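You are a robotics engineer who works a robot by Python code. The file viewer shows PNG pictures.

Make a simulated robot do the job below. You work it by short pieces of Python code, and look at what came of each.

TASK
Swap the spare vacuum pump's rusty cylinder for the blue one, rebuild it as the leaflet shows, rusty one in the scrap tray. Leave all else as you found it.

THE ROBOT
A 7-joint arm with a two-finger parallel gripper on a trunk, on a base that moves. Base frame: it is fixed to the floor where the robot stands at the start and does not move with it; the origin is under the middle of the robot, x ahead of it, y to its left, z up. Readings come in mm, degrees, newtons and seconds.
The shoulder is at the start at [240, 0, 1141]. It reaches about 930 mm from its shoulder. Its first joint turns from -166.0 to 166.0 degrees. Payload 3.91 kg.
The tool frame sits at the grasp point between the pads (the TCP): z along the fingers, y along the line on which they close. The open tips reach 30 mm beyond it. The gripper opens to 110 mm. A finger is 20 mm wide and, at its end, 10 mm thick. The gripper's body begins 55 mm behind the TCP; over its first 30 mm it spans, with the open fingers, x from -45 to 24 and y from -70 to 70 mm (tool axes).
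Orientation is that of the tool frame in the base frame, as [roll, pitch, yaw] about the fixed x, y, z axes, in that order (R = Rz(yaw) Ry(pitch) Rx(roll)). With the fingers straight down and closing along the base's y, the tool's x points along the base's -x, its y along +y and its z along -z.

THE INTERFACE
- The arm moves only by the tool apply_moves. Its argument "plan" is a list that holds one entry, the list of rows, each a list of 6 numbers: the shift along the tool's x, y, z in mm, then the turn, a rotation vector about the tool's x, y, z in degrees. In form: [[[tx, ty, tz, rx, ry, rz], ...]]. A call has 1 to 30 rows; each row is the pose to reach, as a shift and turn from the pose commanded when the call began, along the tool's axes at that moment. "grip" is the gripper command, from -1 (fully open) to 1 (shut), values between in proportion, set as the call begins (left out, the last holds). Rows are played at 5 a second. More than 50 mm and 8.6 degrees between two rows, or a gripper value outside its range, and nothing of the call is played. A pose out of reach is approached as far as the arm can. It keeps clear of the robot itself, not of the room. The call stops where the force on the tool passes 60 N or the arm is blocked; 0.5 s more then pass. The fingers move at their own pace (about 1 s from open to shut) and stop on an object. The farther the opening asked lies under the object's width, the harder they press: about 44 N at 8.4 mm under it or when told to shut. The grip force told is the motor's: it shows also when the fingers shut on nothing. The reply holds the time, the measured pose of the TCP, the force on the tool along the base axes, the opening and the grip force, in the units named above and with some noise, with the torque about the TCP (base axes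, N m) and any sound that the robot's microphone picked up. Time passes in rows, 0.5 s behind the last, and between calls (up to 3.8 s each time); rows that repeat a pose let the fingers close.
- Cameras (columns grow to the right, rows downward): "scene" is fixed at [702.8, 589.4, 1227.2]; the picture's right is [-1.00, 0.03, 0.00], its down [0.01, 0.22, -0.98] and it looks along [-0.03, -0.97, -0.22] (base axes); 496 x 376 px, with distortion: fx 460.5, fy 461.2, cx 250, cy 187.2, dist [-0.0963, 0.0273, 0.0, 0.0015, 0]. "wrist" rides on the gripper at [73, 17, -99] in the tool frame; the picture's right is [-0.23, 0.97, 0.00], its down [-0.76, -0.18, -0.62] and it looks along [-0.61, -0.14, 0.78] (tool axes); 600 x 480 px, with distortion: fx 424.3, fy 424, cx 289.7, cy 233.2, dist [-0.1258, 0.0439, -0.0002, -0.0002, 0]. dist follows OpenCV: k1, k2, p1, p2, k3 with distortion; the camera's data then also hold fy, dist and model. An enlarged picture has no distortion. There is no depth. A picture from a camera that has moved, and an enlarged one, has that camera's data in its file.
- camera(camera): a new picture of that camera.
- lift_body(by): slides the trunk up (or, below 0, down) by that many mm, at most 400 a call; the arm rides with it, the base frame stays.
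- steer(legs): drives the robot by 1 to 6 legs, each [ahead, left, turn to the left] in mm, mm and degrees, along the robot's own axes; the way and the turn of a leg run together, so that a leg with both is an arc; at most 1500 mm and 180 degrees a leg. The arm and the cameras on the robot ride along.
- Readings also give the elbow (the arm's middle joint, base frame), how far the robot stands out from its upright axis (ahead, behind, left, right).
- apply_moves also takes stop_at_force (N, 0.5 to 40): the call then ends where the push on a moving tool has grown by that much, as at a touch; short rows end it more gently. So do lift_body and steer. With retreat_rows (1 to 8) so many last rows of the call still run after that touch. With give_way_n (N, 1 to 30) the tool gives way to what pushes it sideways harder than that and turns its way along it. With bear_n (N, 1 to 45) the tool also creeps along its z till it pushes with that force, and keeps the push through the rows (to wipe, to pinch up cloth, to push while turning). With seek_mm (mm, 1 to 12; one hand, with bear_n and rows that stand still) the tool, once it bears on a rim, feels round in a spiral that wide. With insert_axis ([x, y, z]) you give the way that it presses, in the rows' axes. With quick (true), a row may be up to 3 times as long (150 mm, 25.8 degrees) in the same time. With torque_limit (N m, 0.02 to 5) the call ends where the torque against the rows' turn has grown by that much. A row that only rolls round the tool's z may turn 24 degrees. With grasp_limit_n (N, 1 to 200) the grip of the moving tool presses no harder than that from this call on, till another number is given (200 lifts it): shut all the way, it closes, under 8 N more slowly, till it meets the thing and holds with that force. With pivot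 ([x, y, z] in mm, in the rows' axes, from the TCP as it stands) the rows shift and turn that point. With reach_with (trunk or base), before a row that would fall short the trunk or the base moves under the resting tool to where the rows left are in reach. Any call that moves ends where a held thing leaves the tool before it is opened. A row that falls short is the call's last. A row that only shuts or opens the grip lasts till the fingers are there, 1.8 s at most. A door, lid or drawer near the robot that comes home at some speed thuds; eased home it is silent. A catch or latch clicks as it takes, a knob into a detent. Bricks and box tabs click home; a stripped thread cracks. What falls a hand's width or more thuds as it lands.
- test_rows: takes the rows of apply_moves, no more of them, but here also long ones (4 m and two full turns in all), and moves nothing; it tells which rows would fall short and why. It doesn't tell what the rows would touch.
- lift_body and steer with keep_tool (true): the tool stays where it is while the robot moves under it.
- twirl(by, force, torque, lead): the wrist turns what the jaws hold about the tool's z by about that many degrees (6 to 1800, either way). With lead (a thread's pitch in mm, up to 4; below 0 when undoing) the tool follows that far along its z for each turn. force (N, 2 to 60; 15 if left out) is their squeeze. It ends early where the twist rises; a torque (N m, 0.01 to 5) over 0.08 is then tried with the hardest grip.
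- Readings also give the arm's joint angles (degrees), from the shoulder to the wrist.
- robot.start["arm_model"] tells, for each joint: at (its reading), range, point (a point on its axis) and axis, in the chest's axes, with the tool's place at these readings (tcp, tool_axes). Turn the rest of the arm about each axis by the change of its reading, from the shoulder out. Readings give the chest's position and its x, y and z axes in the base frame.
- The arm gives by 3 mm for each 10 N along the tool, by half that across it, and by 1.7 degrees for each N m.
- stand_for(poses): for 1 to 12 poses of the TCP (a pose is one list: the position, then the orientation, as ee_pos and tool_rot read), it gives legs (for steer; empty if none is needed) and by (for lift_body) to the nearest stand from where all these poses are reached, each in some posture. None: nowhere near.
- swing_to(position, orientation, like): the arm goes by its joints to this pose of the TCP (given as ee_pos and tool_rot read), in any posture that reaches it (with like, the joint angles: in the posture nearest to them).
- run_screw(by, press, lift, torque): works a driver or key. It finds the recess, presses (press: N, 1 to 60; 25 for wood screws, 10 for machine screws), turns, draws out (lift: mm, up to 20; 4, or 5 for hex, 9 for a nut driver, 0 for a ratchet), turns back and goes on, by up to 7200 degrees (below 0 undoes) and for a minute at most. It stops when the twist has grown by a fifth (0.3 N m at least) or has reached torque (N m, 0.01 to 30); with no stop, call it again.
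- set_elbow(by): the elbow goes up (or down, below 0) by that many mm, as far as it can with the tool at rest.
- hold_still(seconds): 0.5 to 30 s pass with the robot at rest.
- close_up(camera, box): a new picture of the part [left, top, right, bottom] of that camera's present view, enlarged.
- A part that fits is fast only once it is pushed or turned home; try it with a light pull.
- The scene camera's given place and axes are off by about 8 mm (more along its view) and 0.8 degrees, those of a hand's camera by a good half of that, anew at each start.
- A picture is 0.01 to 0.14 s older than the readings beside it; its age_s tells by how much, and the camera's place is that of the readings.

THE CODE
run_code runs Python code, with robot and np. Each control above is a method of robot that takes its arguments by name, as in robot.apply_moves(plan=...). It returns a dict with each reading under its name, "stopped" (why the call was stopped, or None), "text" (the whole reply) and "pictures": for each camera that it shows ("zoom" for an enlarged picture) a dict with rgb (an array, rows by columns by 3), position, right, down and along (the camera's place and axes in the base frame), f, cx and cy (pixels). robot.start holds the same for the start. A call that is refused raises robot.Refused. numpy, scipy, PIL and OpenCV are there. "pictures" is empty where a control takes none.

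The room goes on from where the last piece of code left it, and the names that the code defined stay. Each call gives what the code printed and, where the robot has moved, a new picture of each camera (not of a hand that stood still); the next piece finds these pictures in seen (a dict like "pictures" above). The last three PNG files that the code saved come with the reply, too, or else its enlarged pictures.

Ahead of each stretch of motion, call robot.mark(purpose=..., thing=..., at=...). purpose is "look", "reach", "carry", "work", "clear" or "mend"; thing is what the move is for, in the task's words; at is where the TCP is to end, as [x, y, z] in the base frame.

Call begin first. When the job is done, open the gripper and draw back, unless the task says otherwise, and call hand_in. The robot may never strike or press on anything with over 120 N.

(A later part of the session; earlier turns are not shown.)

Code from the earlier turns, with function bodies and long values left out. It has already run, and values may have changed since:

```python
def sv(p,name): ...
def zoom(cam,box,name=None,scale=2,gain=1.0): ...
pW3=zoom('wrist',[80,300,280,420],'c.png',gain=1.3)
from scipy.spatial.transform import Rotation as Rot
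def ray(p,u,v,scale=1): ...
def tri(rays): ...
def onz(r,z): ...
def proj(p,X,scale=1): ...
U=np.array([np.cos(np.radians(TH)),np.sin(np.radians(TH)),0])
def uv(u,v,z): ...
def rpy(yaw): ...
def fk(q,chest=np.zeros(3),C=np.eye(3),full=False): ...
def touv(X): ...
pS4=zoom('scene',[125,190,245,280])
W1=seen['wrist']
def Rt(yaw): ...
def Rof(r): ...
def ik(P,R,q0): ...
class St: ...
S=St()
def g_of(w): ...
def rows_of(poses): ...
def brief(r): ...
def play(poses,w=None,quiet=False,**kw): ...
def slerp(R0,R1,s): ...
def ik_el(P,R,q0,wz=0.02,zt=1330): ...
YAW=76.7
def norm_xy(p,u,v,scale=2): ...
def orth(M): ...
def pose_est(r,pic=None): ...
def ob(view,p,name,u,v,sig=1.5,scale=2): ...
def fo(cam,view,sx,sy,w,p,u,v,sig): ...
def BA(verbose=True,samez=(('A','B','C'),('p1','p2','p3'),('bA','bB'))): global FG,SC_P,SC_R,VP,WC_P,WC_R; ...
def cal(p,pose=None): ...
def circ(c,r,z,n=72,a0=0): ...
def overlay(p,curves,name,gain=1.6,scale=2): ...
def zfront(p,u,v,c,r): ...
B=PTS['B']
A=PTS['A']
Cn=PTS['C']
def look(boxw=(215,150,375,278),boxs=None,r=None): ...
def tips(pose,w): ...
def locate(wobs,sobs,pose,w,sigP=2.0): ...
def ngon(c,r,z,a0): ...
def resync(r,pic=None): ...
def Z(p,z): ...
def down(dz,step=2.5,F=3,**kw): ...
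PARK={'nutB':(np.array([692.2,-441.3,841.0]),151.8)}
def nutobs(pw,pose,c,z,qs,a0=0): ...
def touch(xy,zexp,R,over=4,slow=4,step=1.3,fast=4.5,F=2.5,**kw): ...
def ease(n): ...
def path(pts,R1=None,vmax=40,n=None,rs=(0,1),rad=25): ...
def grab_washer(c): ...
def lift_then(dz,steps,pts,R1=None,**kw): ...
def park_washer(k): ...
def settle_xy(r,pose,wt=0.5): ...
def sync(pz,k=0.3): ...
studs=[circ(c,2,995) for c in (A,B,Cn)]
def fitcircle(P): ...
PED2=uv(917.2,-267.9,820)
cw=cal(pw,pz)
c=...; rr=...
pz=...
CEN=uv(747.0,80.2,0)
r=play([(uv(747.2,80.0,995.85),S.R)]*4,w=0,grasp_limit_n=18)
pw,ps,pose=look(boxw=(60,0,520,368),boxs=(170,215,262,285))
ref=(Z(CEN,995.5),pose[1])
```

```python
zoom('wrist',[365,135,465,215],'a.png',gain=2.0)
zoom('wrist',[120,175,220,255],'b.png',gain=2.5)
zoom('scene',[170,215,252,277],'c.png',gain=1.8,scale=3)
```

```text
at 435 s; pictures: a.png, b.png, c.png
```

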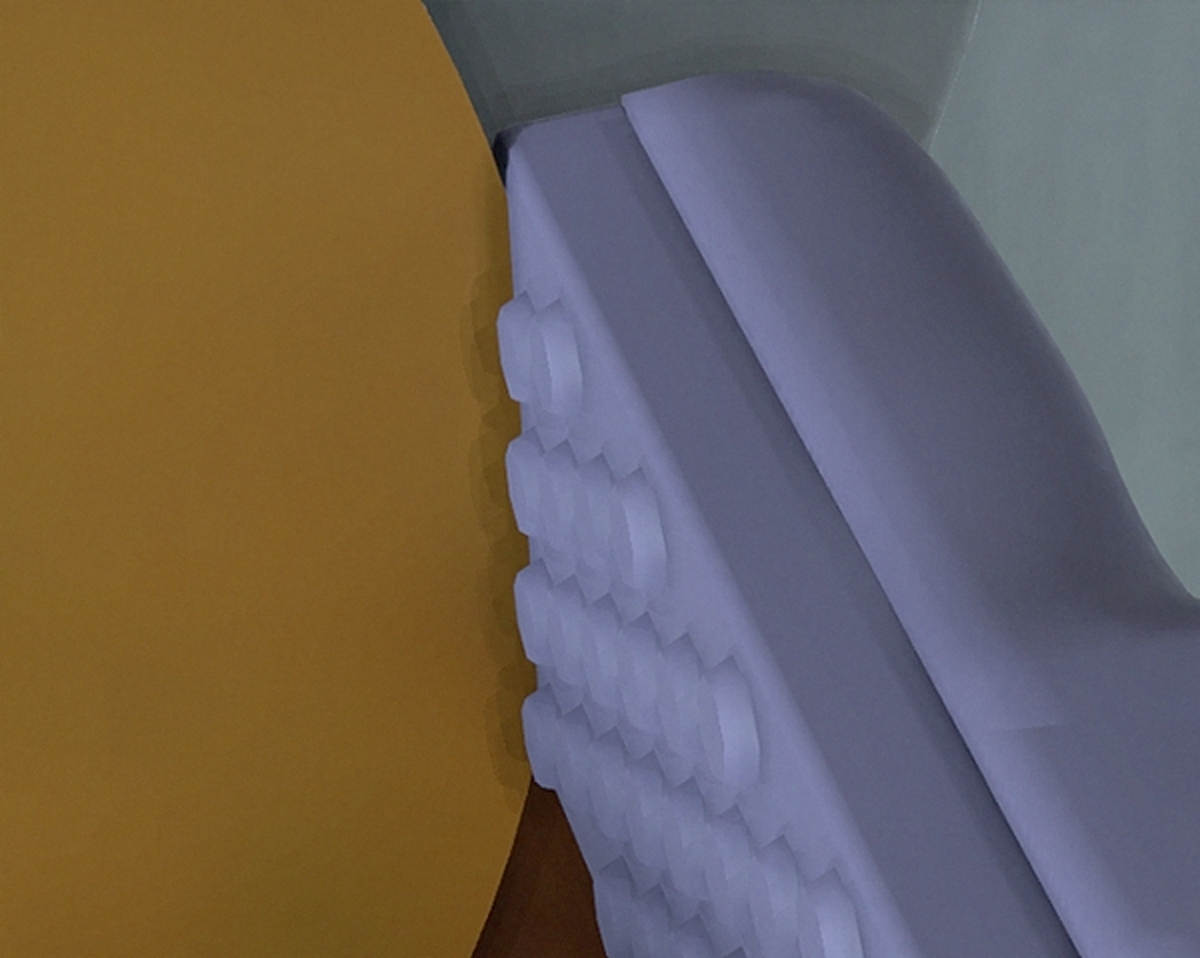

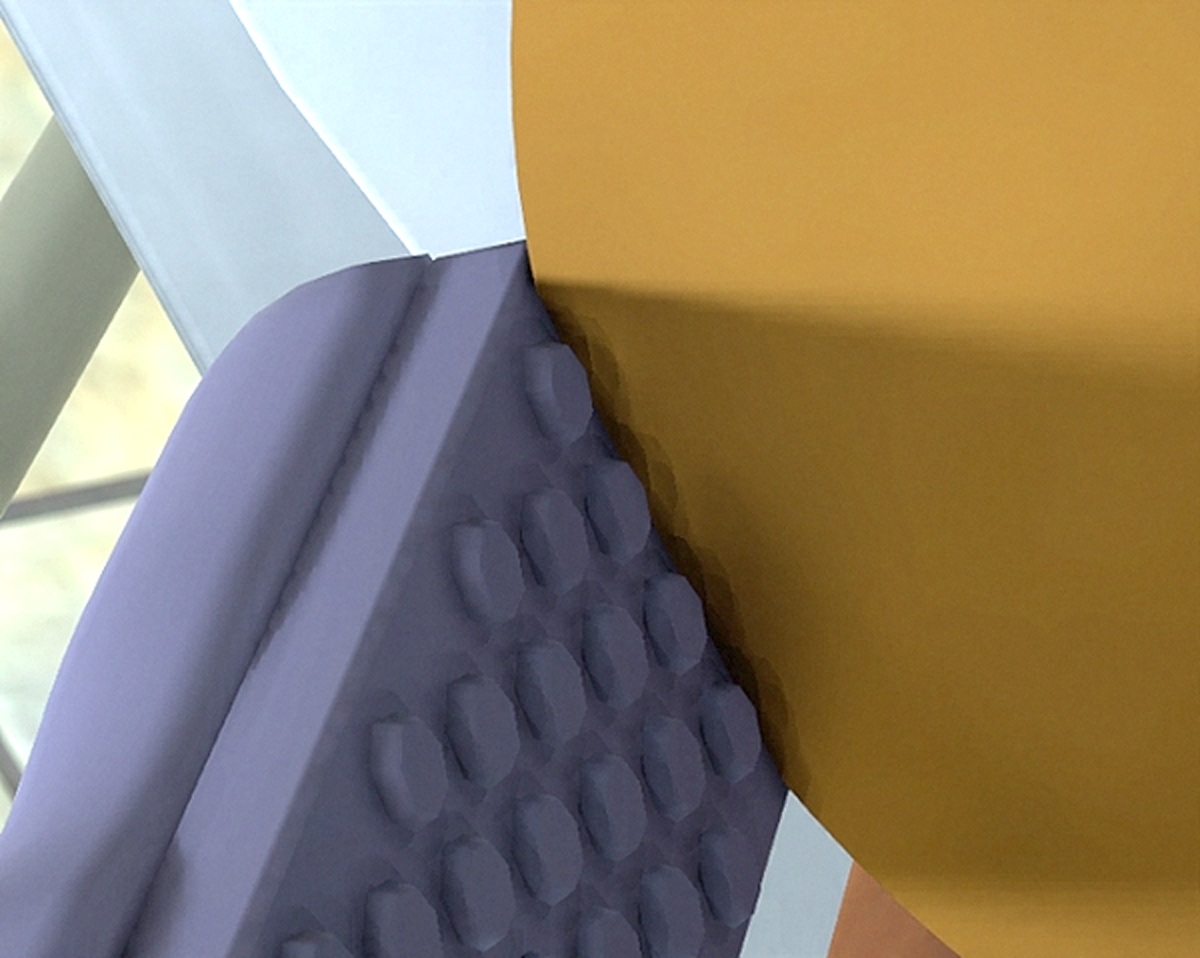

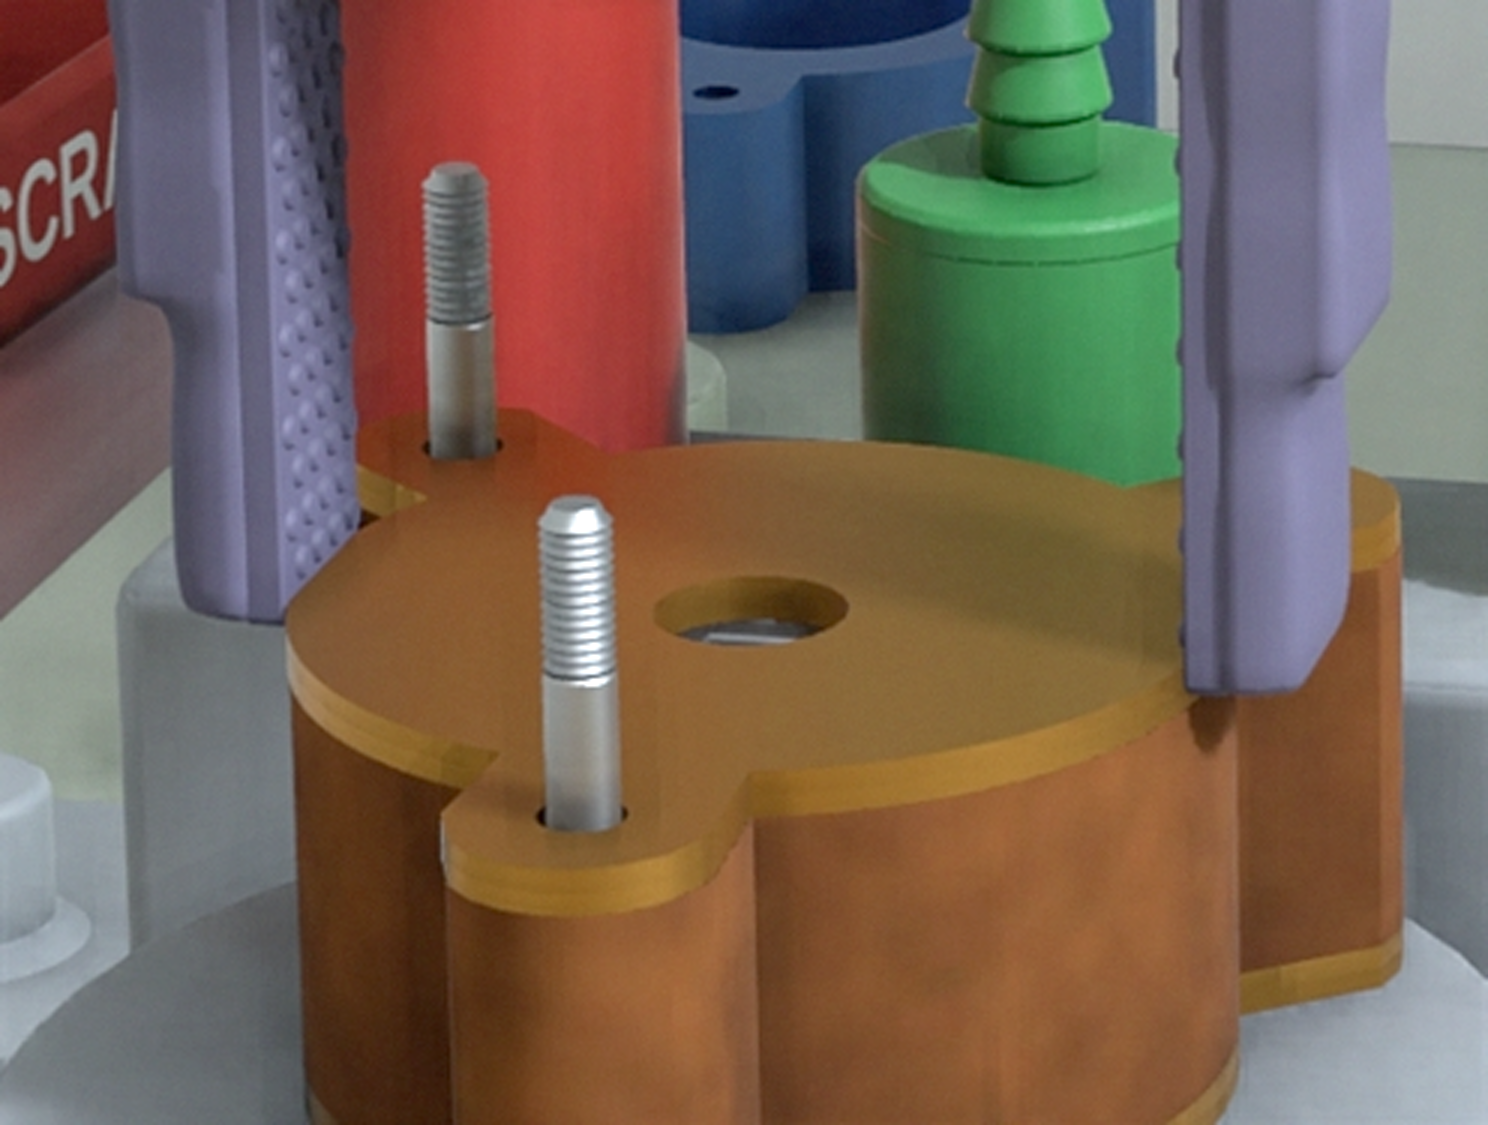

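```python
GSK=dict(pw=pw,pose=pose)
robot.mark(purpose='carry',thing='upper gasket to a pedestal on the mat',at=[float(x) for x in Z(PED2,852)])
P0=S.P.copy()-0.3*U
r=play([(P0+[0,0,dz],S.R) for dz in (1.5,4,8,12,16,20,24,28,32,35,37)],stop_at_force=6)
pw,ps,pose=look(boxw=(60,0,520,368),boxs=(170,205,262,275));print(pose[0])
overlay(cal(pw,pose),studs,'a.png')
overlay(cal(ps),studs,'b.png')
```

```text
time: 437.0 | ee_pos: [746.5, -95.3, 1033.5] | tool_rot: [180.0, 0.0, 76.8] | wrist_force: [0.0, 0.8, -2.6] | wrist_torque: [0.0, -0.01, 0.0] | opening: 78.4 | finger_force: 15.6 | joint angles: [3.1, 109.5, -82.2, 123.2, -69.5, 85.7, 8.6] | elbow: [682.3, -451.4, 1252.0] | trunk [-643.0, 39.0]
   >> None ["joints allow a turn about the tool's z of: [170.0, -180.0]"]
   meas-cmd [ 1.23 -1.33  0.65]
[ 746.54  -94.69 1032.35]
at 437 s; pictures: scene, wrist, a.png, b.png
```

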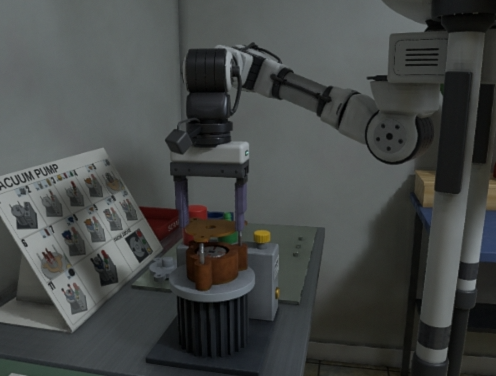

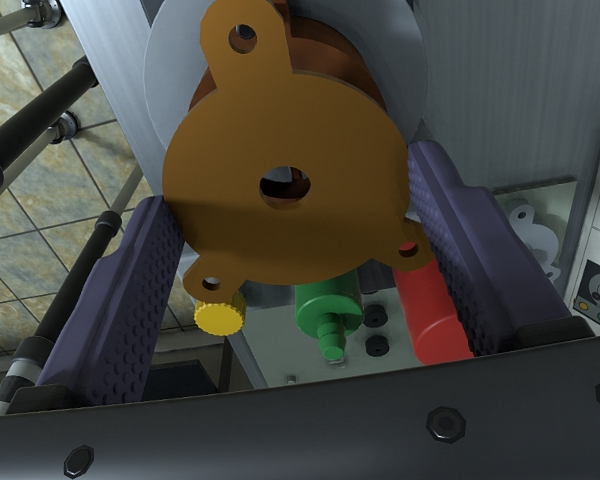

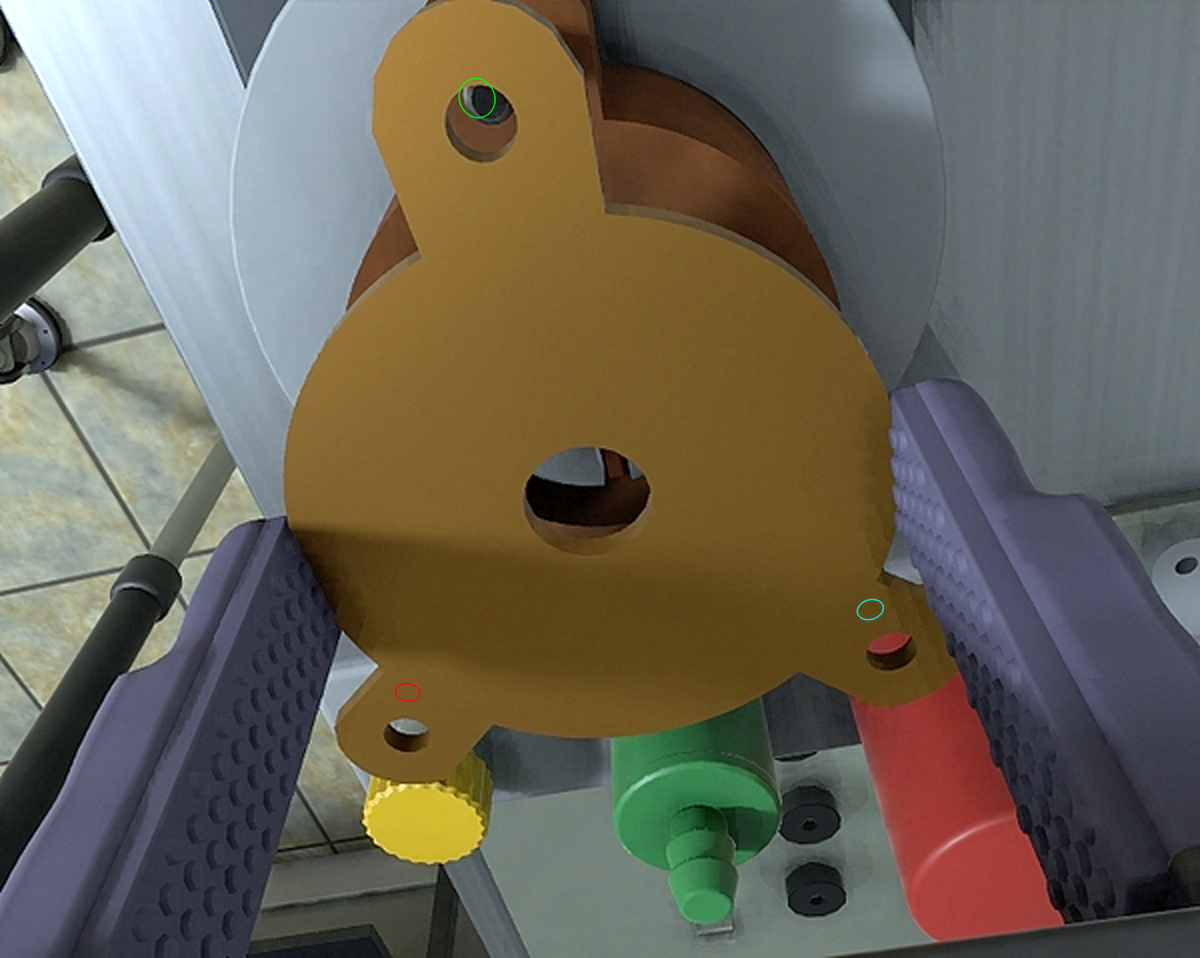

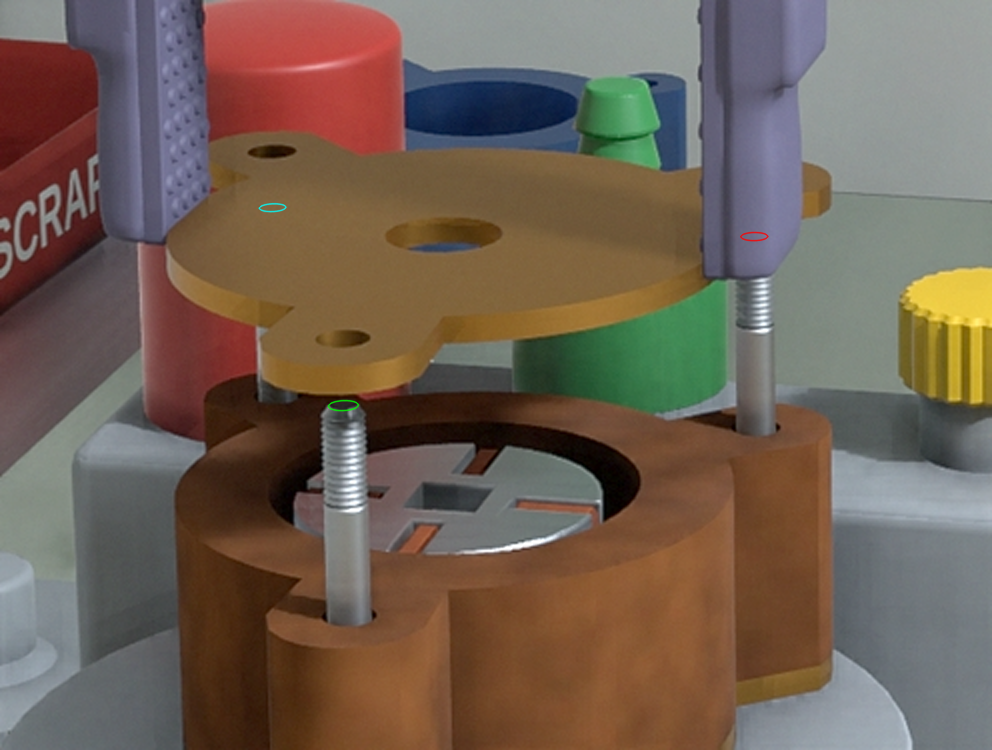

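```python
GSK.update(pw2=pw,pose2=pose,ps2=ps)
S.P=0.6*S.P+0.4*pose[0]
poses=path([Z(S.P,1066),Z(uv(860,-150,0),1066),Z(PED2,950),Z(PED2,862)],Rt(YAW),vmax=36,rad=[25,60,50])
r=play(poses)
if not r['stopped']: r=touch(PED2,852.4,Rt(YAW),slow=3.5,F=2,step=1.0,over=3)
pw,ps,pose=look(boxw=(60,0,520,368),boxs=(135,225,217,287));print(pose[0])
overlay(cal(pw,pose),[circ(PED2,22,820)],'a.png',gain=2)
ps=zoom('scene',[172,215,256,279],'b.png',gain=1.6)
```

```text
time: 441.0 | ee_pos: [830.8, -468.6, 862.1] | tool_rot: [180.0, 0.0, 76.8] | wrist_force: [-0.7, -0.4, -2.4] | wrist_torque: [-0.01, 0.02, 0.0] | opening: 78.4 | finger_force: 15.2 | joint angles: [43.8, 85.3, -95.6, 107.8, -96.3, 86.1, -47.7] | elbow: [500.1, -615.1, 1094.8] | trunk [-643.0, 39.0]
   >> None ["joints allow a turn about the tool's z of: [230.0, -120.0]"]
   meas-cmd [-0.17  3.12  0.1 ]
time: 442.9 | ee_pos: [830.1, -471.0, 853.9] | tool_rot: [180.0, 0.0, 76.8] | wrist_force: [0.1, -0.3, -1.8] | wrist_torque: [-0.01, -0.01, -0.01] | opening: 78.4 | finger_force: 15.6 | joint angles: [43.8, 84.8, -96.4, 107.4, -97.0, 85.5, -47.9] | elbow: [498.3, -615.3, 1090.0] | trunk [-643.0, 39.0]
   >> stopped in row 7: the force on the tool changed by as much as was asked; the commanded pose now lies on the row's line, as far along as the tool got ["joints allow a turn about the tool's z of: [230.0, -120.0]", "stopped in row 7: the force on the tool changed by as much as was asked; the commanded pose now lies on the row's line, as far along as the tool got"]
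   meas-cmd [-0.87  0.72  5.  ]
[ 830.39 -470.74  853.3 ]
at 443 s; pictures: scene, wrist, a.png, b.png
```

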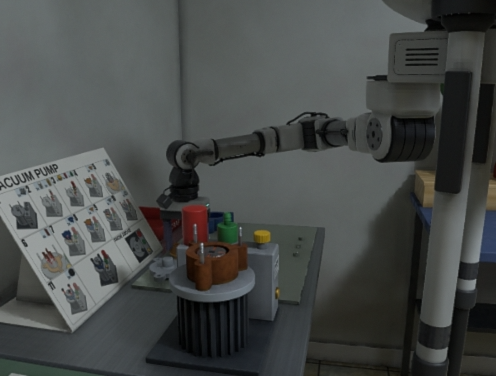

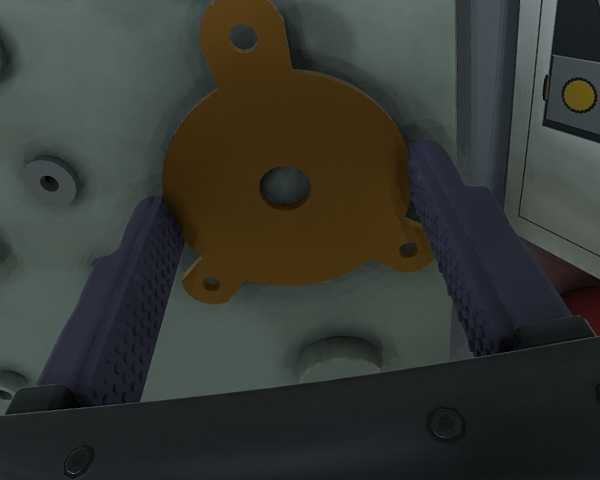

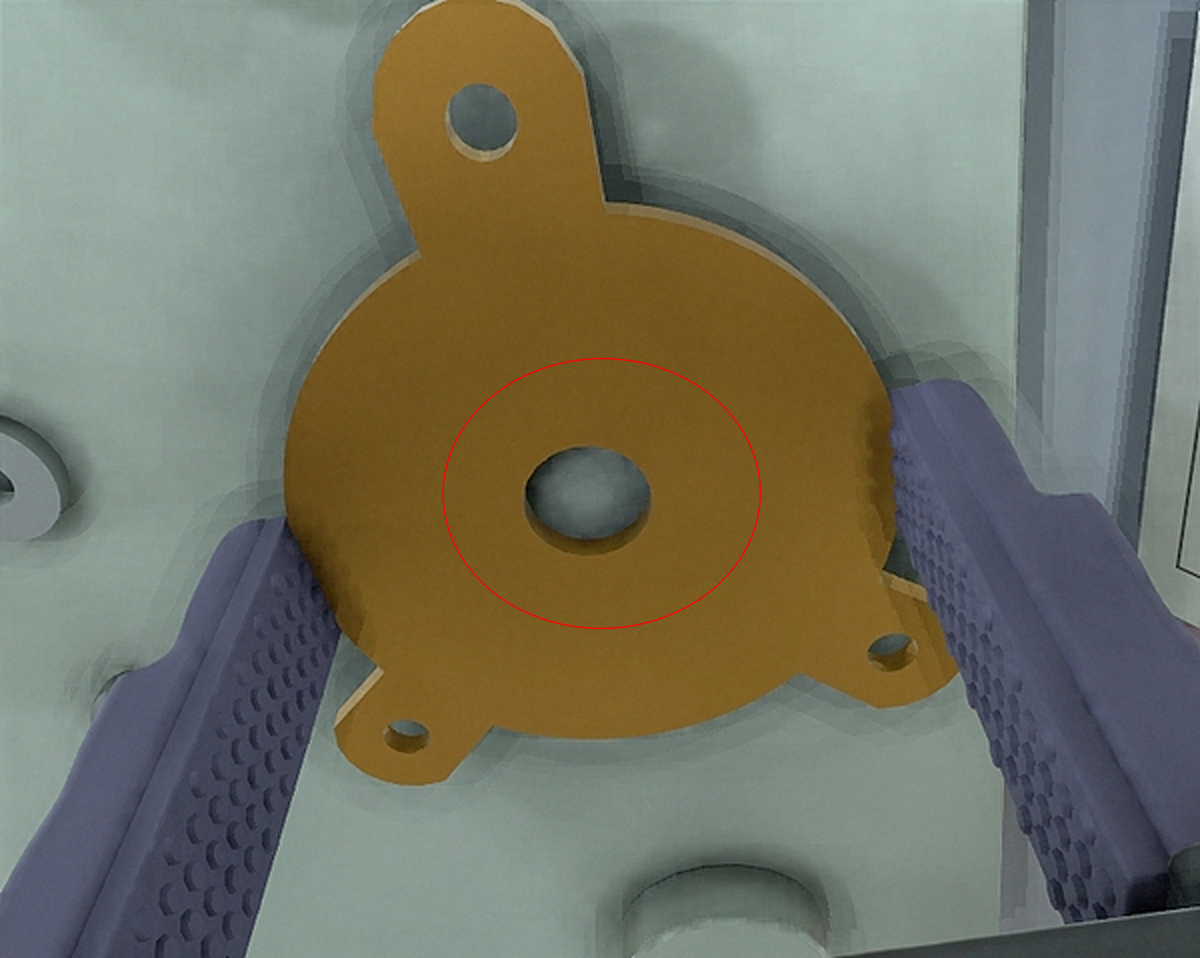

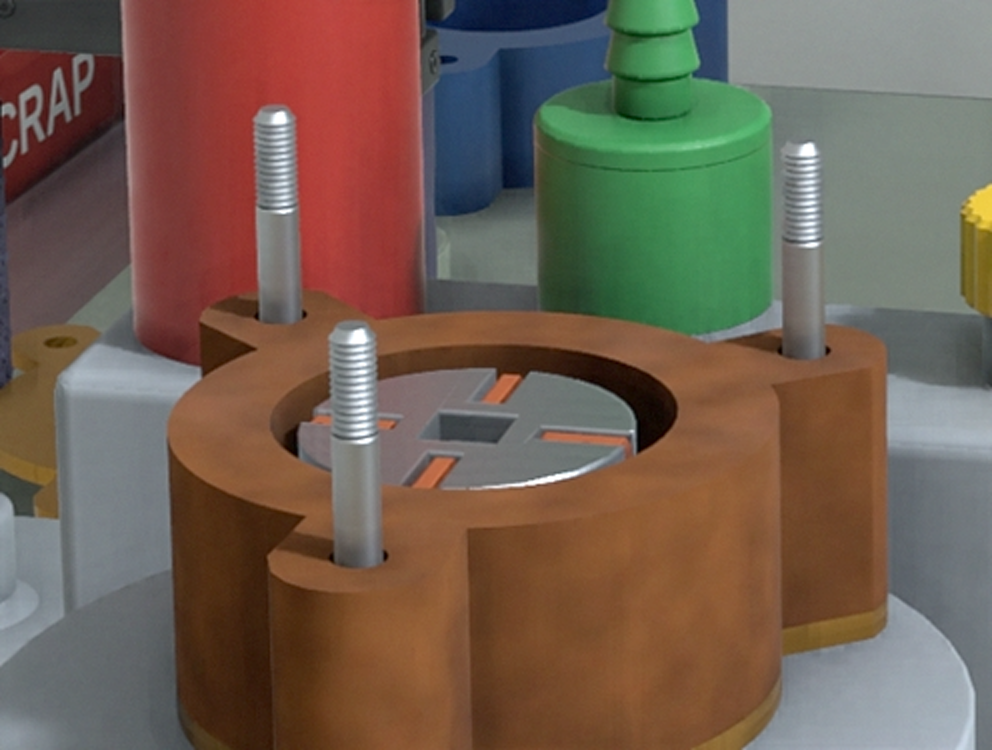

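```python
settle_xy(r,pose)
PARK['gasket']=(pose[0].copy(),76.8)
robot.mark(purpose='clear',thing='upper gasket',at=[float(x) for x in Z(S.P,900)])
r=play([(S.P-[0,0,0.6],S.R)]*3,w=96,quiet=True)
pw,ps,pose=look(boxw=(60,0,520,368));overlay(cal(pw,pose),[],'c.png',gain=2);GSKPARK=dict(pw=pw,pose=pose)
robot.mark(purpose='reach',thing='rusty cylinder',at=[float(x) for x in Z(CEN,968)])
poses=path([Z(S.P,950),Z(uv(850,-150,0),1060),Z(CEN,1060),Z(CEN,1002)],Rt(YAW),vmax=40,rad=[50,60,28])
print(len(poses));r=play(poses)
pw,ps,pose=look(boxw=(60,0,520,368),boxs=(160,205,262,282));print(pose[0])
overlay(cal(pw,pose),studs+[circ(CEN,41,964.6)],'a.png')
s4=cal(pS4);w3=cal(pW3,VP['0']);w1=cal(W1,VP['1'])
x,e=tri([ray(s4,285,320,2),ray(w3,555,533,2)]);print('tray near-left top',touv(x),e)
for n,q in [('front rim',(475,163)),('far right corner',(130,139))]: print(n,touv(onz(ray(s4,*q,2),x[2])))
for n,q in [('near right top',(421,332)),('right rim',(438,362))]: print(n,touv(onz(ray(w1,*q),x[2])))
print('left rim',touv(onz(ray(w3,580,690,2),x[2])))
overlay(cal(ps),studs+tips(pose,r['opening']),'b.png')
```

```text
18
time: 447.9 | ee_pos: [747.1, -94.4, 1003.6] | tool_rot: [180.0, 0.1, 76.8] | wrist_force: [-0.4, 0.0, 0.0] | wrist_torque: [-0.01, 0.01, -0.01] | opening: 95.6 | finger_force: 0.1 | joint angles: [2.1, 106.3, -85.5, 124.3, -74.1, 84.6, 10.1] | elbow: [691.1, -448.2, 1232.8] | trunk [-643.0, 39.0]
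   >> None ["joints allow a turn about the tool's z of: [160.0, -180.0]"]
   meas-cmd [ 1.69 -0.6   1.6 ]
[ 747.07  -93.43 1002.11]
tray near-left top [1029.   -365.23  841.63] [0.32, 0.32]
front rim [1033.39 -558.07  841.63]
far right corner [1176.35 -565.74  841.63]
near right top [1009.22 -560.65  841.63]
right rim [1107.01 -569.85  841.63]
left rim [1119.26 -372.8   841.63]
at 448 s; pictures: scene, wrist, c.png, a.png, b.png
```

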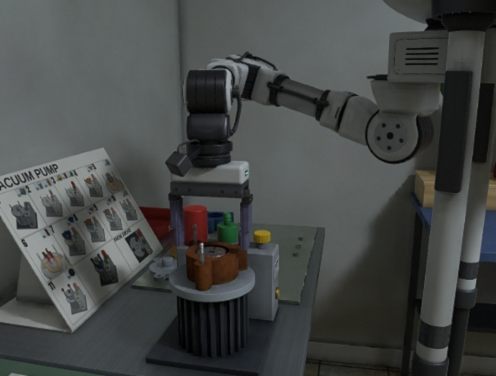

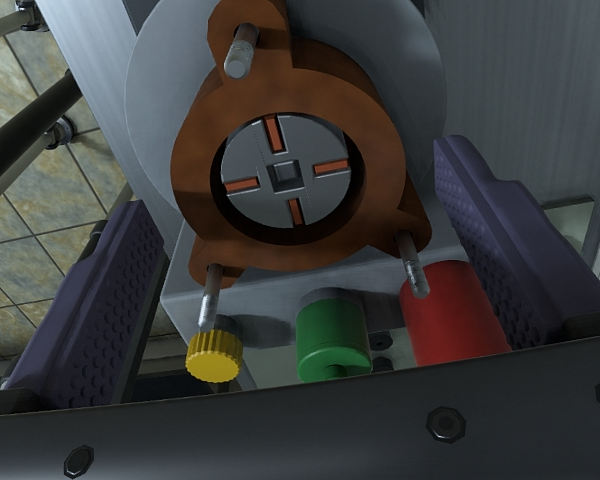

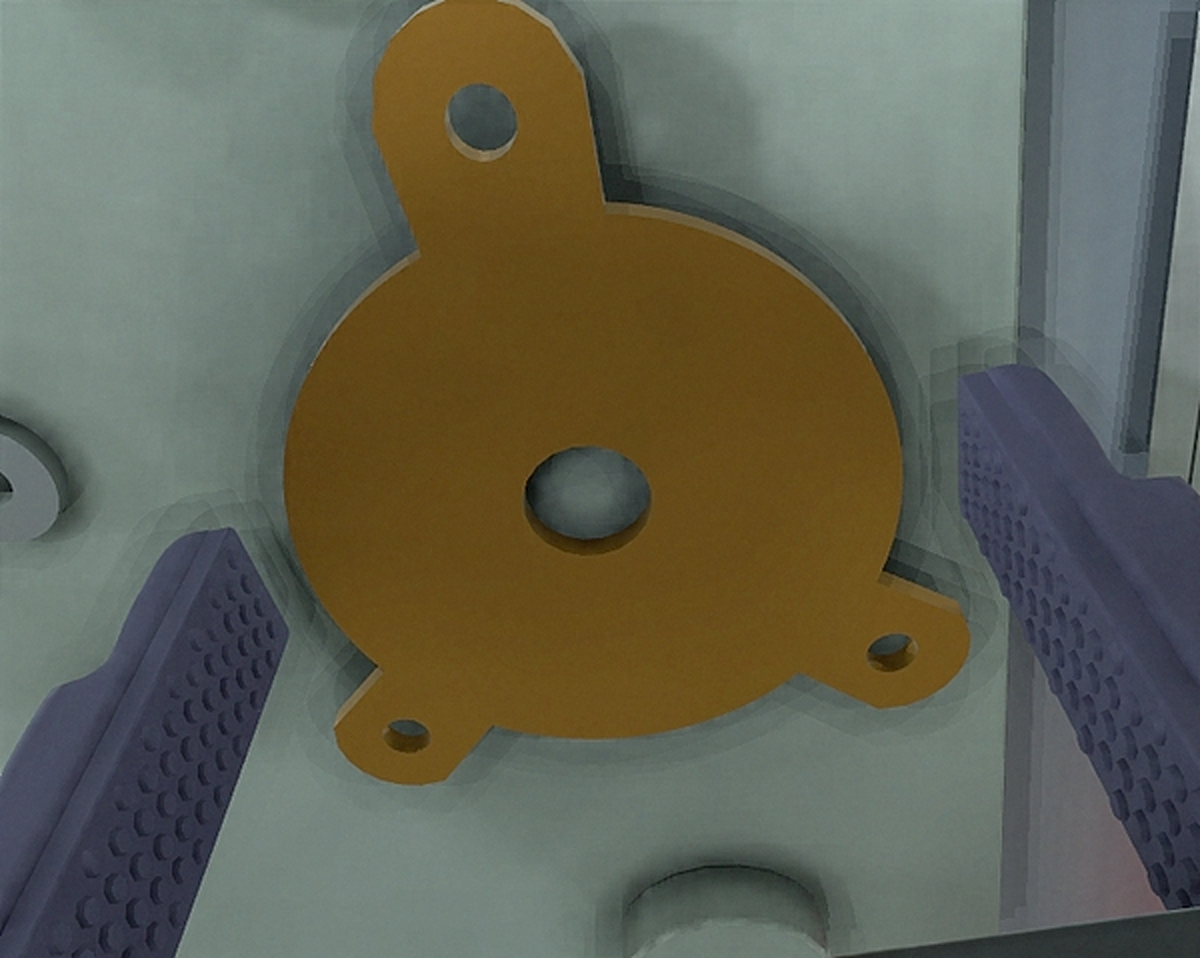

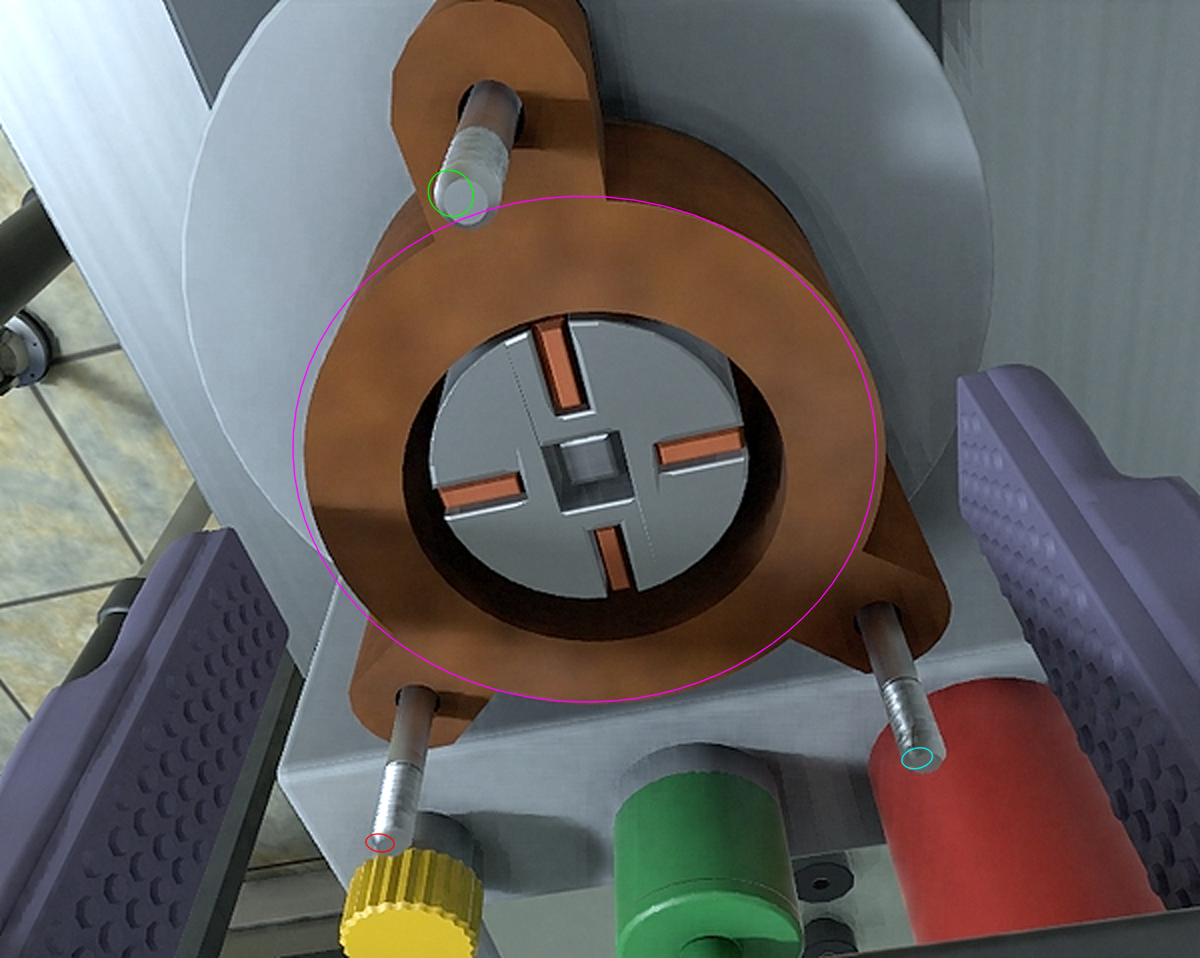

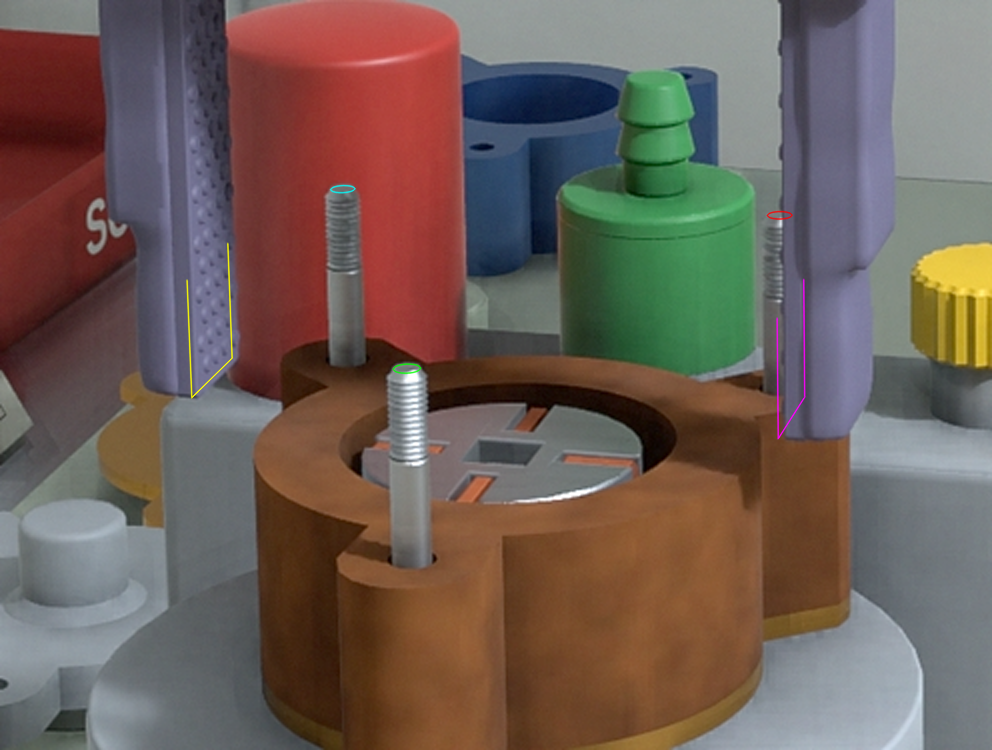

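```python
pz=locate([(pw,461,201,Z(B,995)),(pw,388,847,Z(A,995)),(pw,925,762,Z(Cn,995))],[(ps,196,395,1,1),(ps,785,438,1,-1)],pose,95.8)
print(pz[0],touv(pz[0]),pz[0]-S.P,Rot.from_matrix(pz[1]).as_euler('xyz',degrees=True))
cw=cal(pw,pz)
c,rr=fitcircle([onz(ray(cw,*q,2),964.6) for q in [(402,470),(785,450),(590,311),(590,640)]]);print('bore',touv([*c,0]),rr)
c,rr=fitcircle([onz(ray(cw,*q,2),963) for q in [(429,468),(748,452),(590,600),(470,560),(700,555)]]);print('rotor',touv([*c,0]),rr)
sync(pz,0.5)
r=play(path([Z(CEN,968.3)],Rt(YAW),vmax=10),w=91)
pw,ps,pose=look(boxw=(60,0,520,368),boxs=(160,225,262,302));print(pose[0])
ref=(Z(CEN,968.3),pose[1])
overlay(cal(pw,ref),studs+[circ(CEN,41,964.6)],'a.png')
overlay(cal(ps),studs+tips(ref,r['opening']),'b.png')
```

```text
resid [ 0.99 -0.48  0.24 -1.02 -0.31 -0.83 -0.71  1.23 -0.92  0.39]
[ 746.3   -92.34 1002.39] [ 747.53   81.82 1002.39] [0.89 1.46 0.39] [179.96   0.05  76.78]
bore [747.26  80.29   0.  ] 27.334779153689116
rotor [746.6   82.85   0.  ] 22.757481658249432
time: 449.4 | ee_pos: [746.5, -95.0, 969.2] | tool_rot: [-179.9, 0.1, 76.8] | wrist_force: [0.3, 0.1, 0.1] | wrist_torque: [-0.01, -0.07, 0.0] | opening: 91.8 | finger_force: 0.1 | joint angles: [1.8, 104.3, -89.8, 125.6, -78.2, 82.0, 11.0] | elbow: [693.1, -452.1, 1217.6] | trunk [-643.0, 39.0]
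   >> None ["joints allow a turn about the tool's z of: [160.0, -180.0]"]
   meas-cmd [ 1.09 -1.2   0.9 ]
[745.59 -94.91 968.88]
at 449 s; pictures: scene, wrist, a.png, b.png
```

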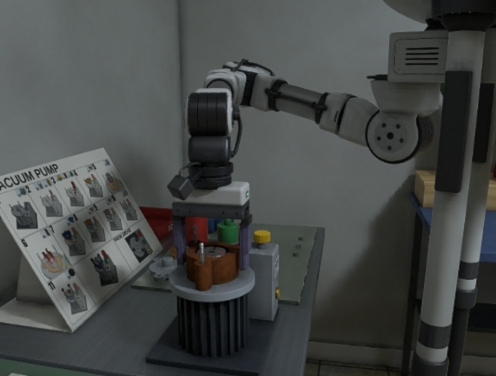

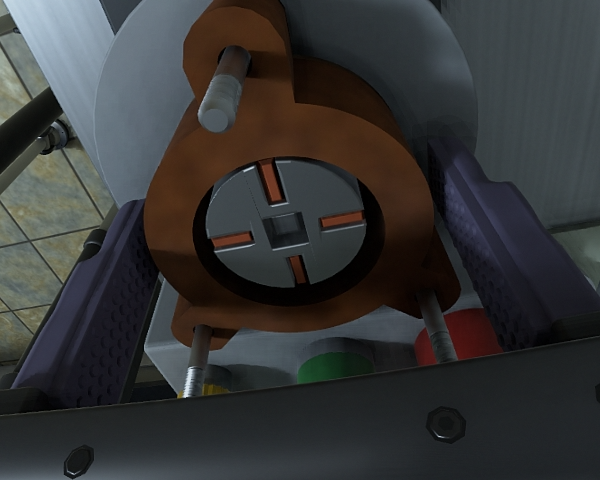

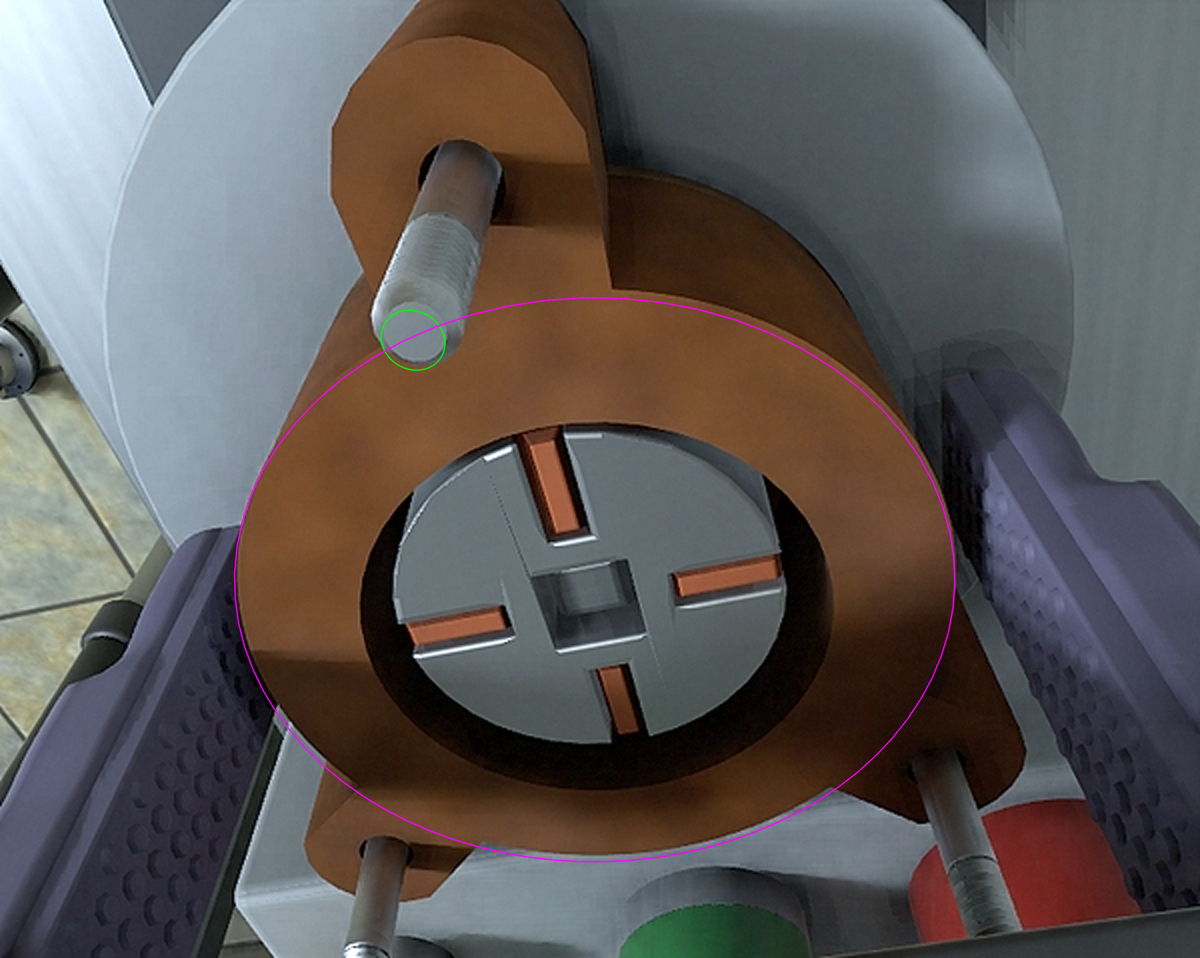

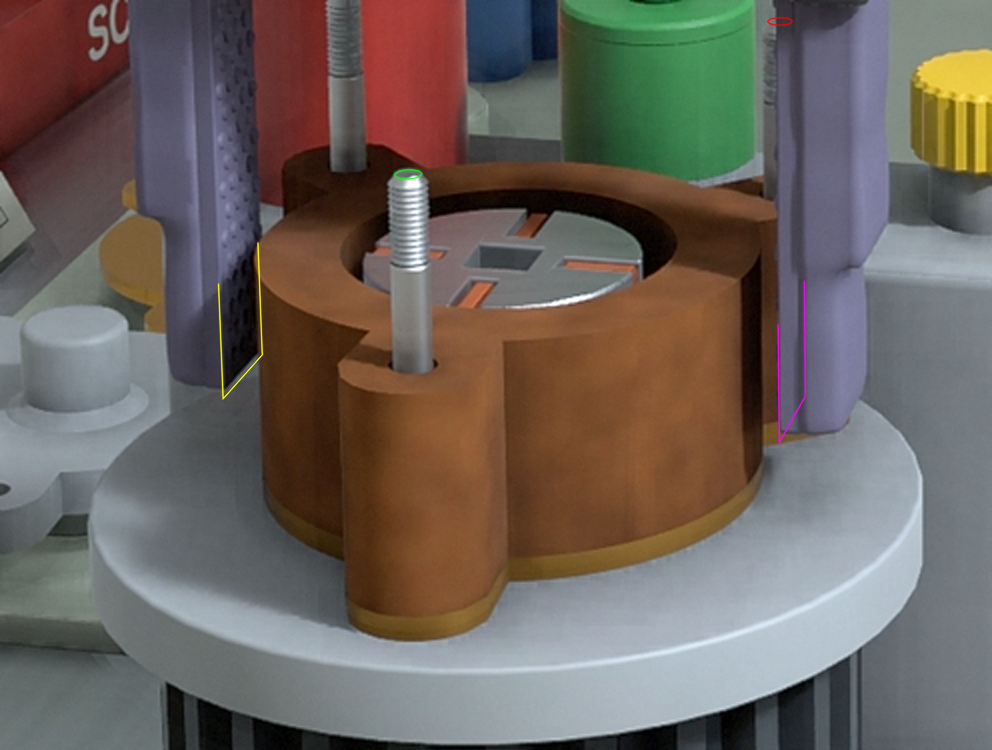

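```python
r=play([(S.P,S.R)],w=0,grasp_limit_n=200)
pw,ps,pose=look(boxw=(60,0,520,368),boxs=(160,225,262,302));RUST=dict(pw=pw,ps=ps,pose=pose)
overlay(cal(pw,pose),[],'c.png')
TRAYP=uv(1098,-455,0)
robot.mark(purpose='carry',thing='rusty cylinder to the scrap tray',at=[float(x) for x in Z(TRAYP,848)])
if np.linalg.norm(r['wrist_force'][:2])<6:
    P0=S.P.copy()
    r=play([(P0+[0,0,dz],S.R) for dz in [1.5,4.5]+list(np.arange(9,73,5.0))+[73]],stop_at_force=25)
    pw,ps,pose=look(boxw=(60,0,520,368),boxs=(160,195,272,280));print(pose[0])
    overlay(cal(pw,pose),studs,'a.png')
    overlay(cal(ps),studs,'b.png')
```

```text
time: 450.3 | ee_pos: [746.6, -95.1, 969.2] | tool_rot: [179.9, 0.1, 76.5] | wrist_force: [0.0, 0.1, 1.4] | wrist_torque: [0.01, -0.03, -0.03] | opening: 81.9 | finger_force: 44.1 | joint angles: [1.8, 104.3, -89.8, 125.6, -78.2, 82.0, 11.4] | elbow: [696.6, -451.6, 1220.1] | trunk [-643.0, 39.0]
   >> None ['mean force: [0.29, 0.08, -0.09]', "joints allow a turn about the tool's z of: [160.0, -180.0]"]
   meas-cmd [ 1.19 -1.3   0.9 ]
time: 453.9 | ee_pos: [745.6, -94.5, 1039.5] | tool_rot: [-180.0, 0.1, 76.5] | wrist_force: [0.1, 0.3, -9.1] | wrist_torque: [0.01, -0.03, -0.03] | opening: 81.9 | finger_force: 43.9 | joint angles: [2.9, 108.4, -80.4, 122.6, -69.4, 88.0, 9.3] | elbow: [688.3, -452.7, 1247.5] | trunk [-643.0, 39.0]
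   >> None ["joints allow a turn about the tool's z of: [170.0, -180.0]"]
   meas-cmd [ 0.19 -0.7  -1.8 ]
[ 745.84  -94.14 1039.56]
at 454 s; pictures: scene, wrist, c.png, a.png, b.png
```

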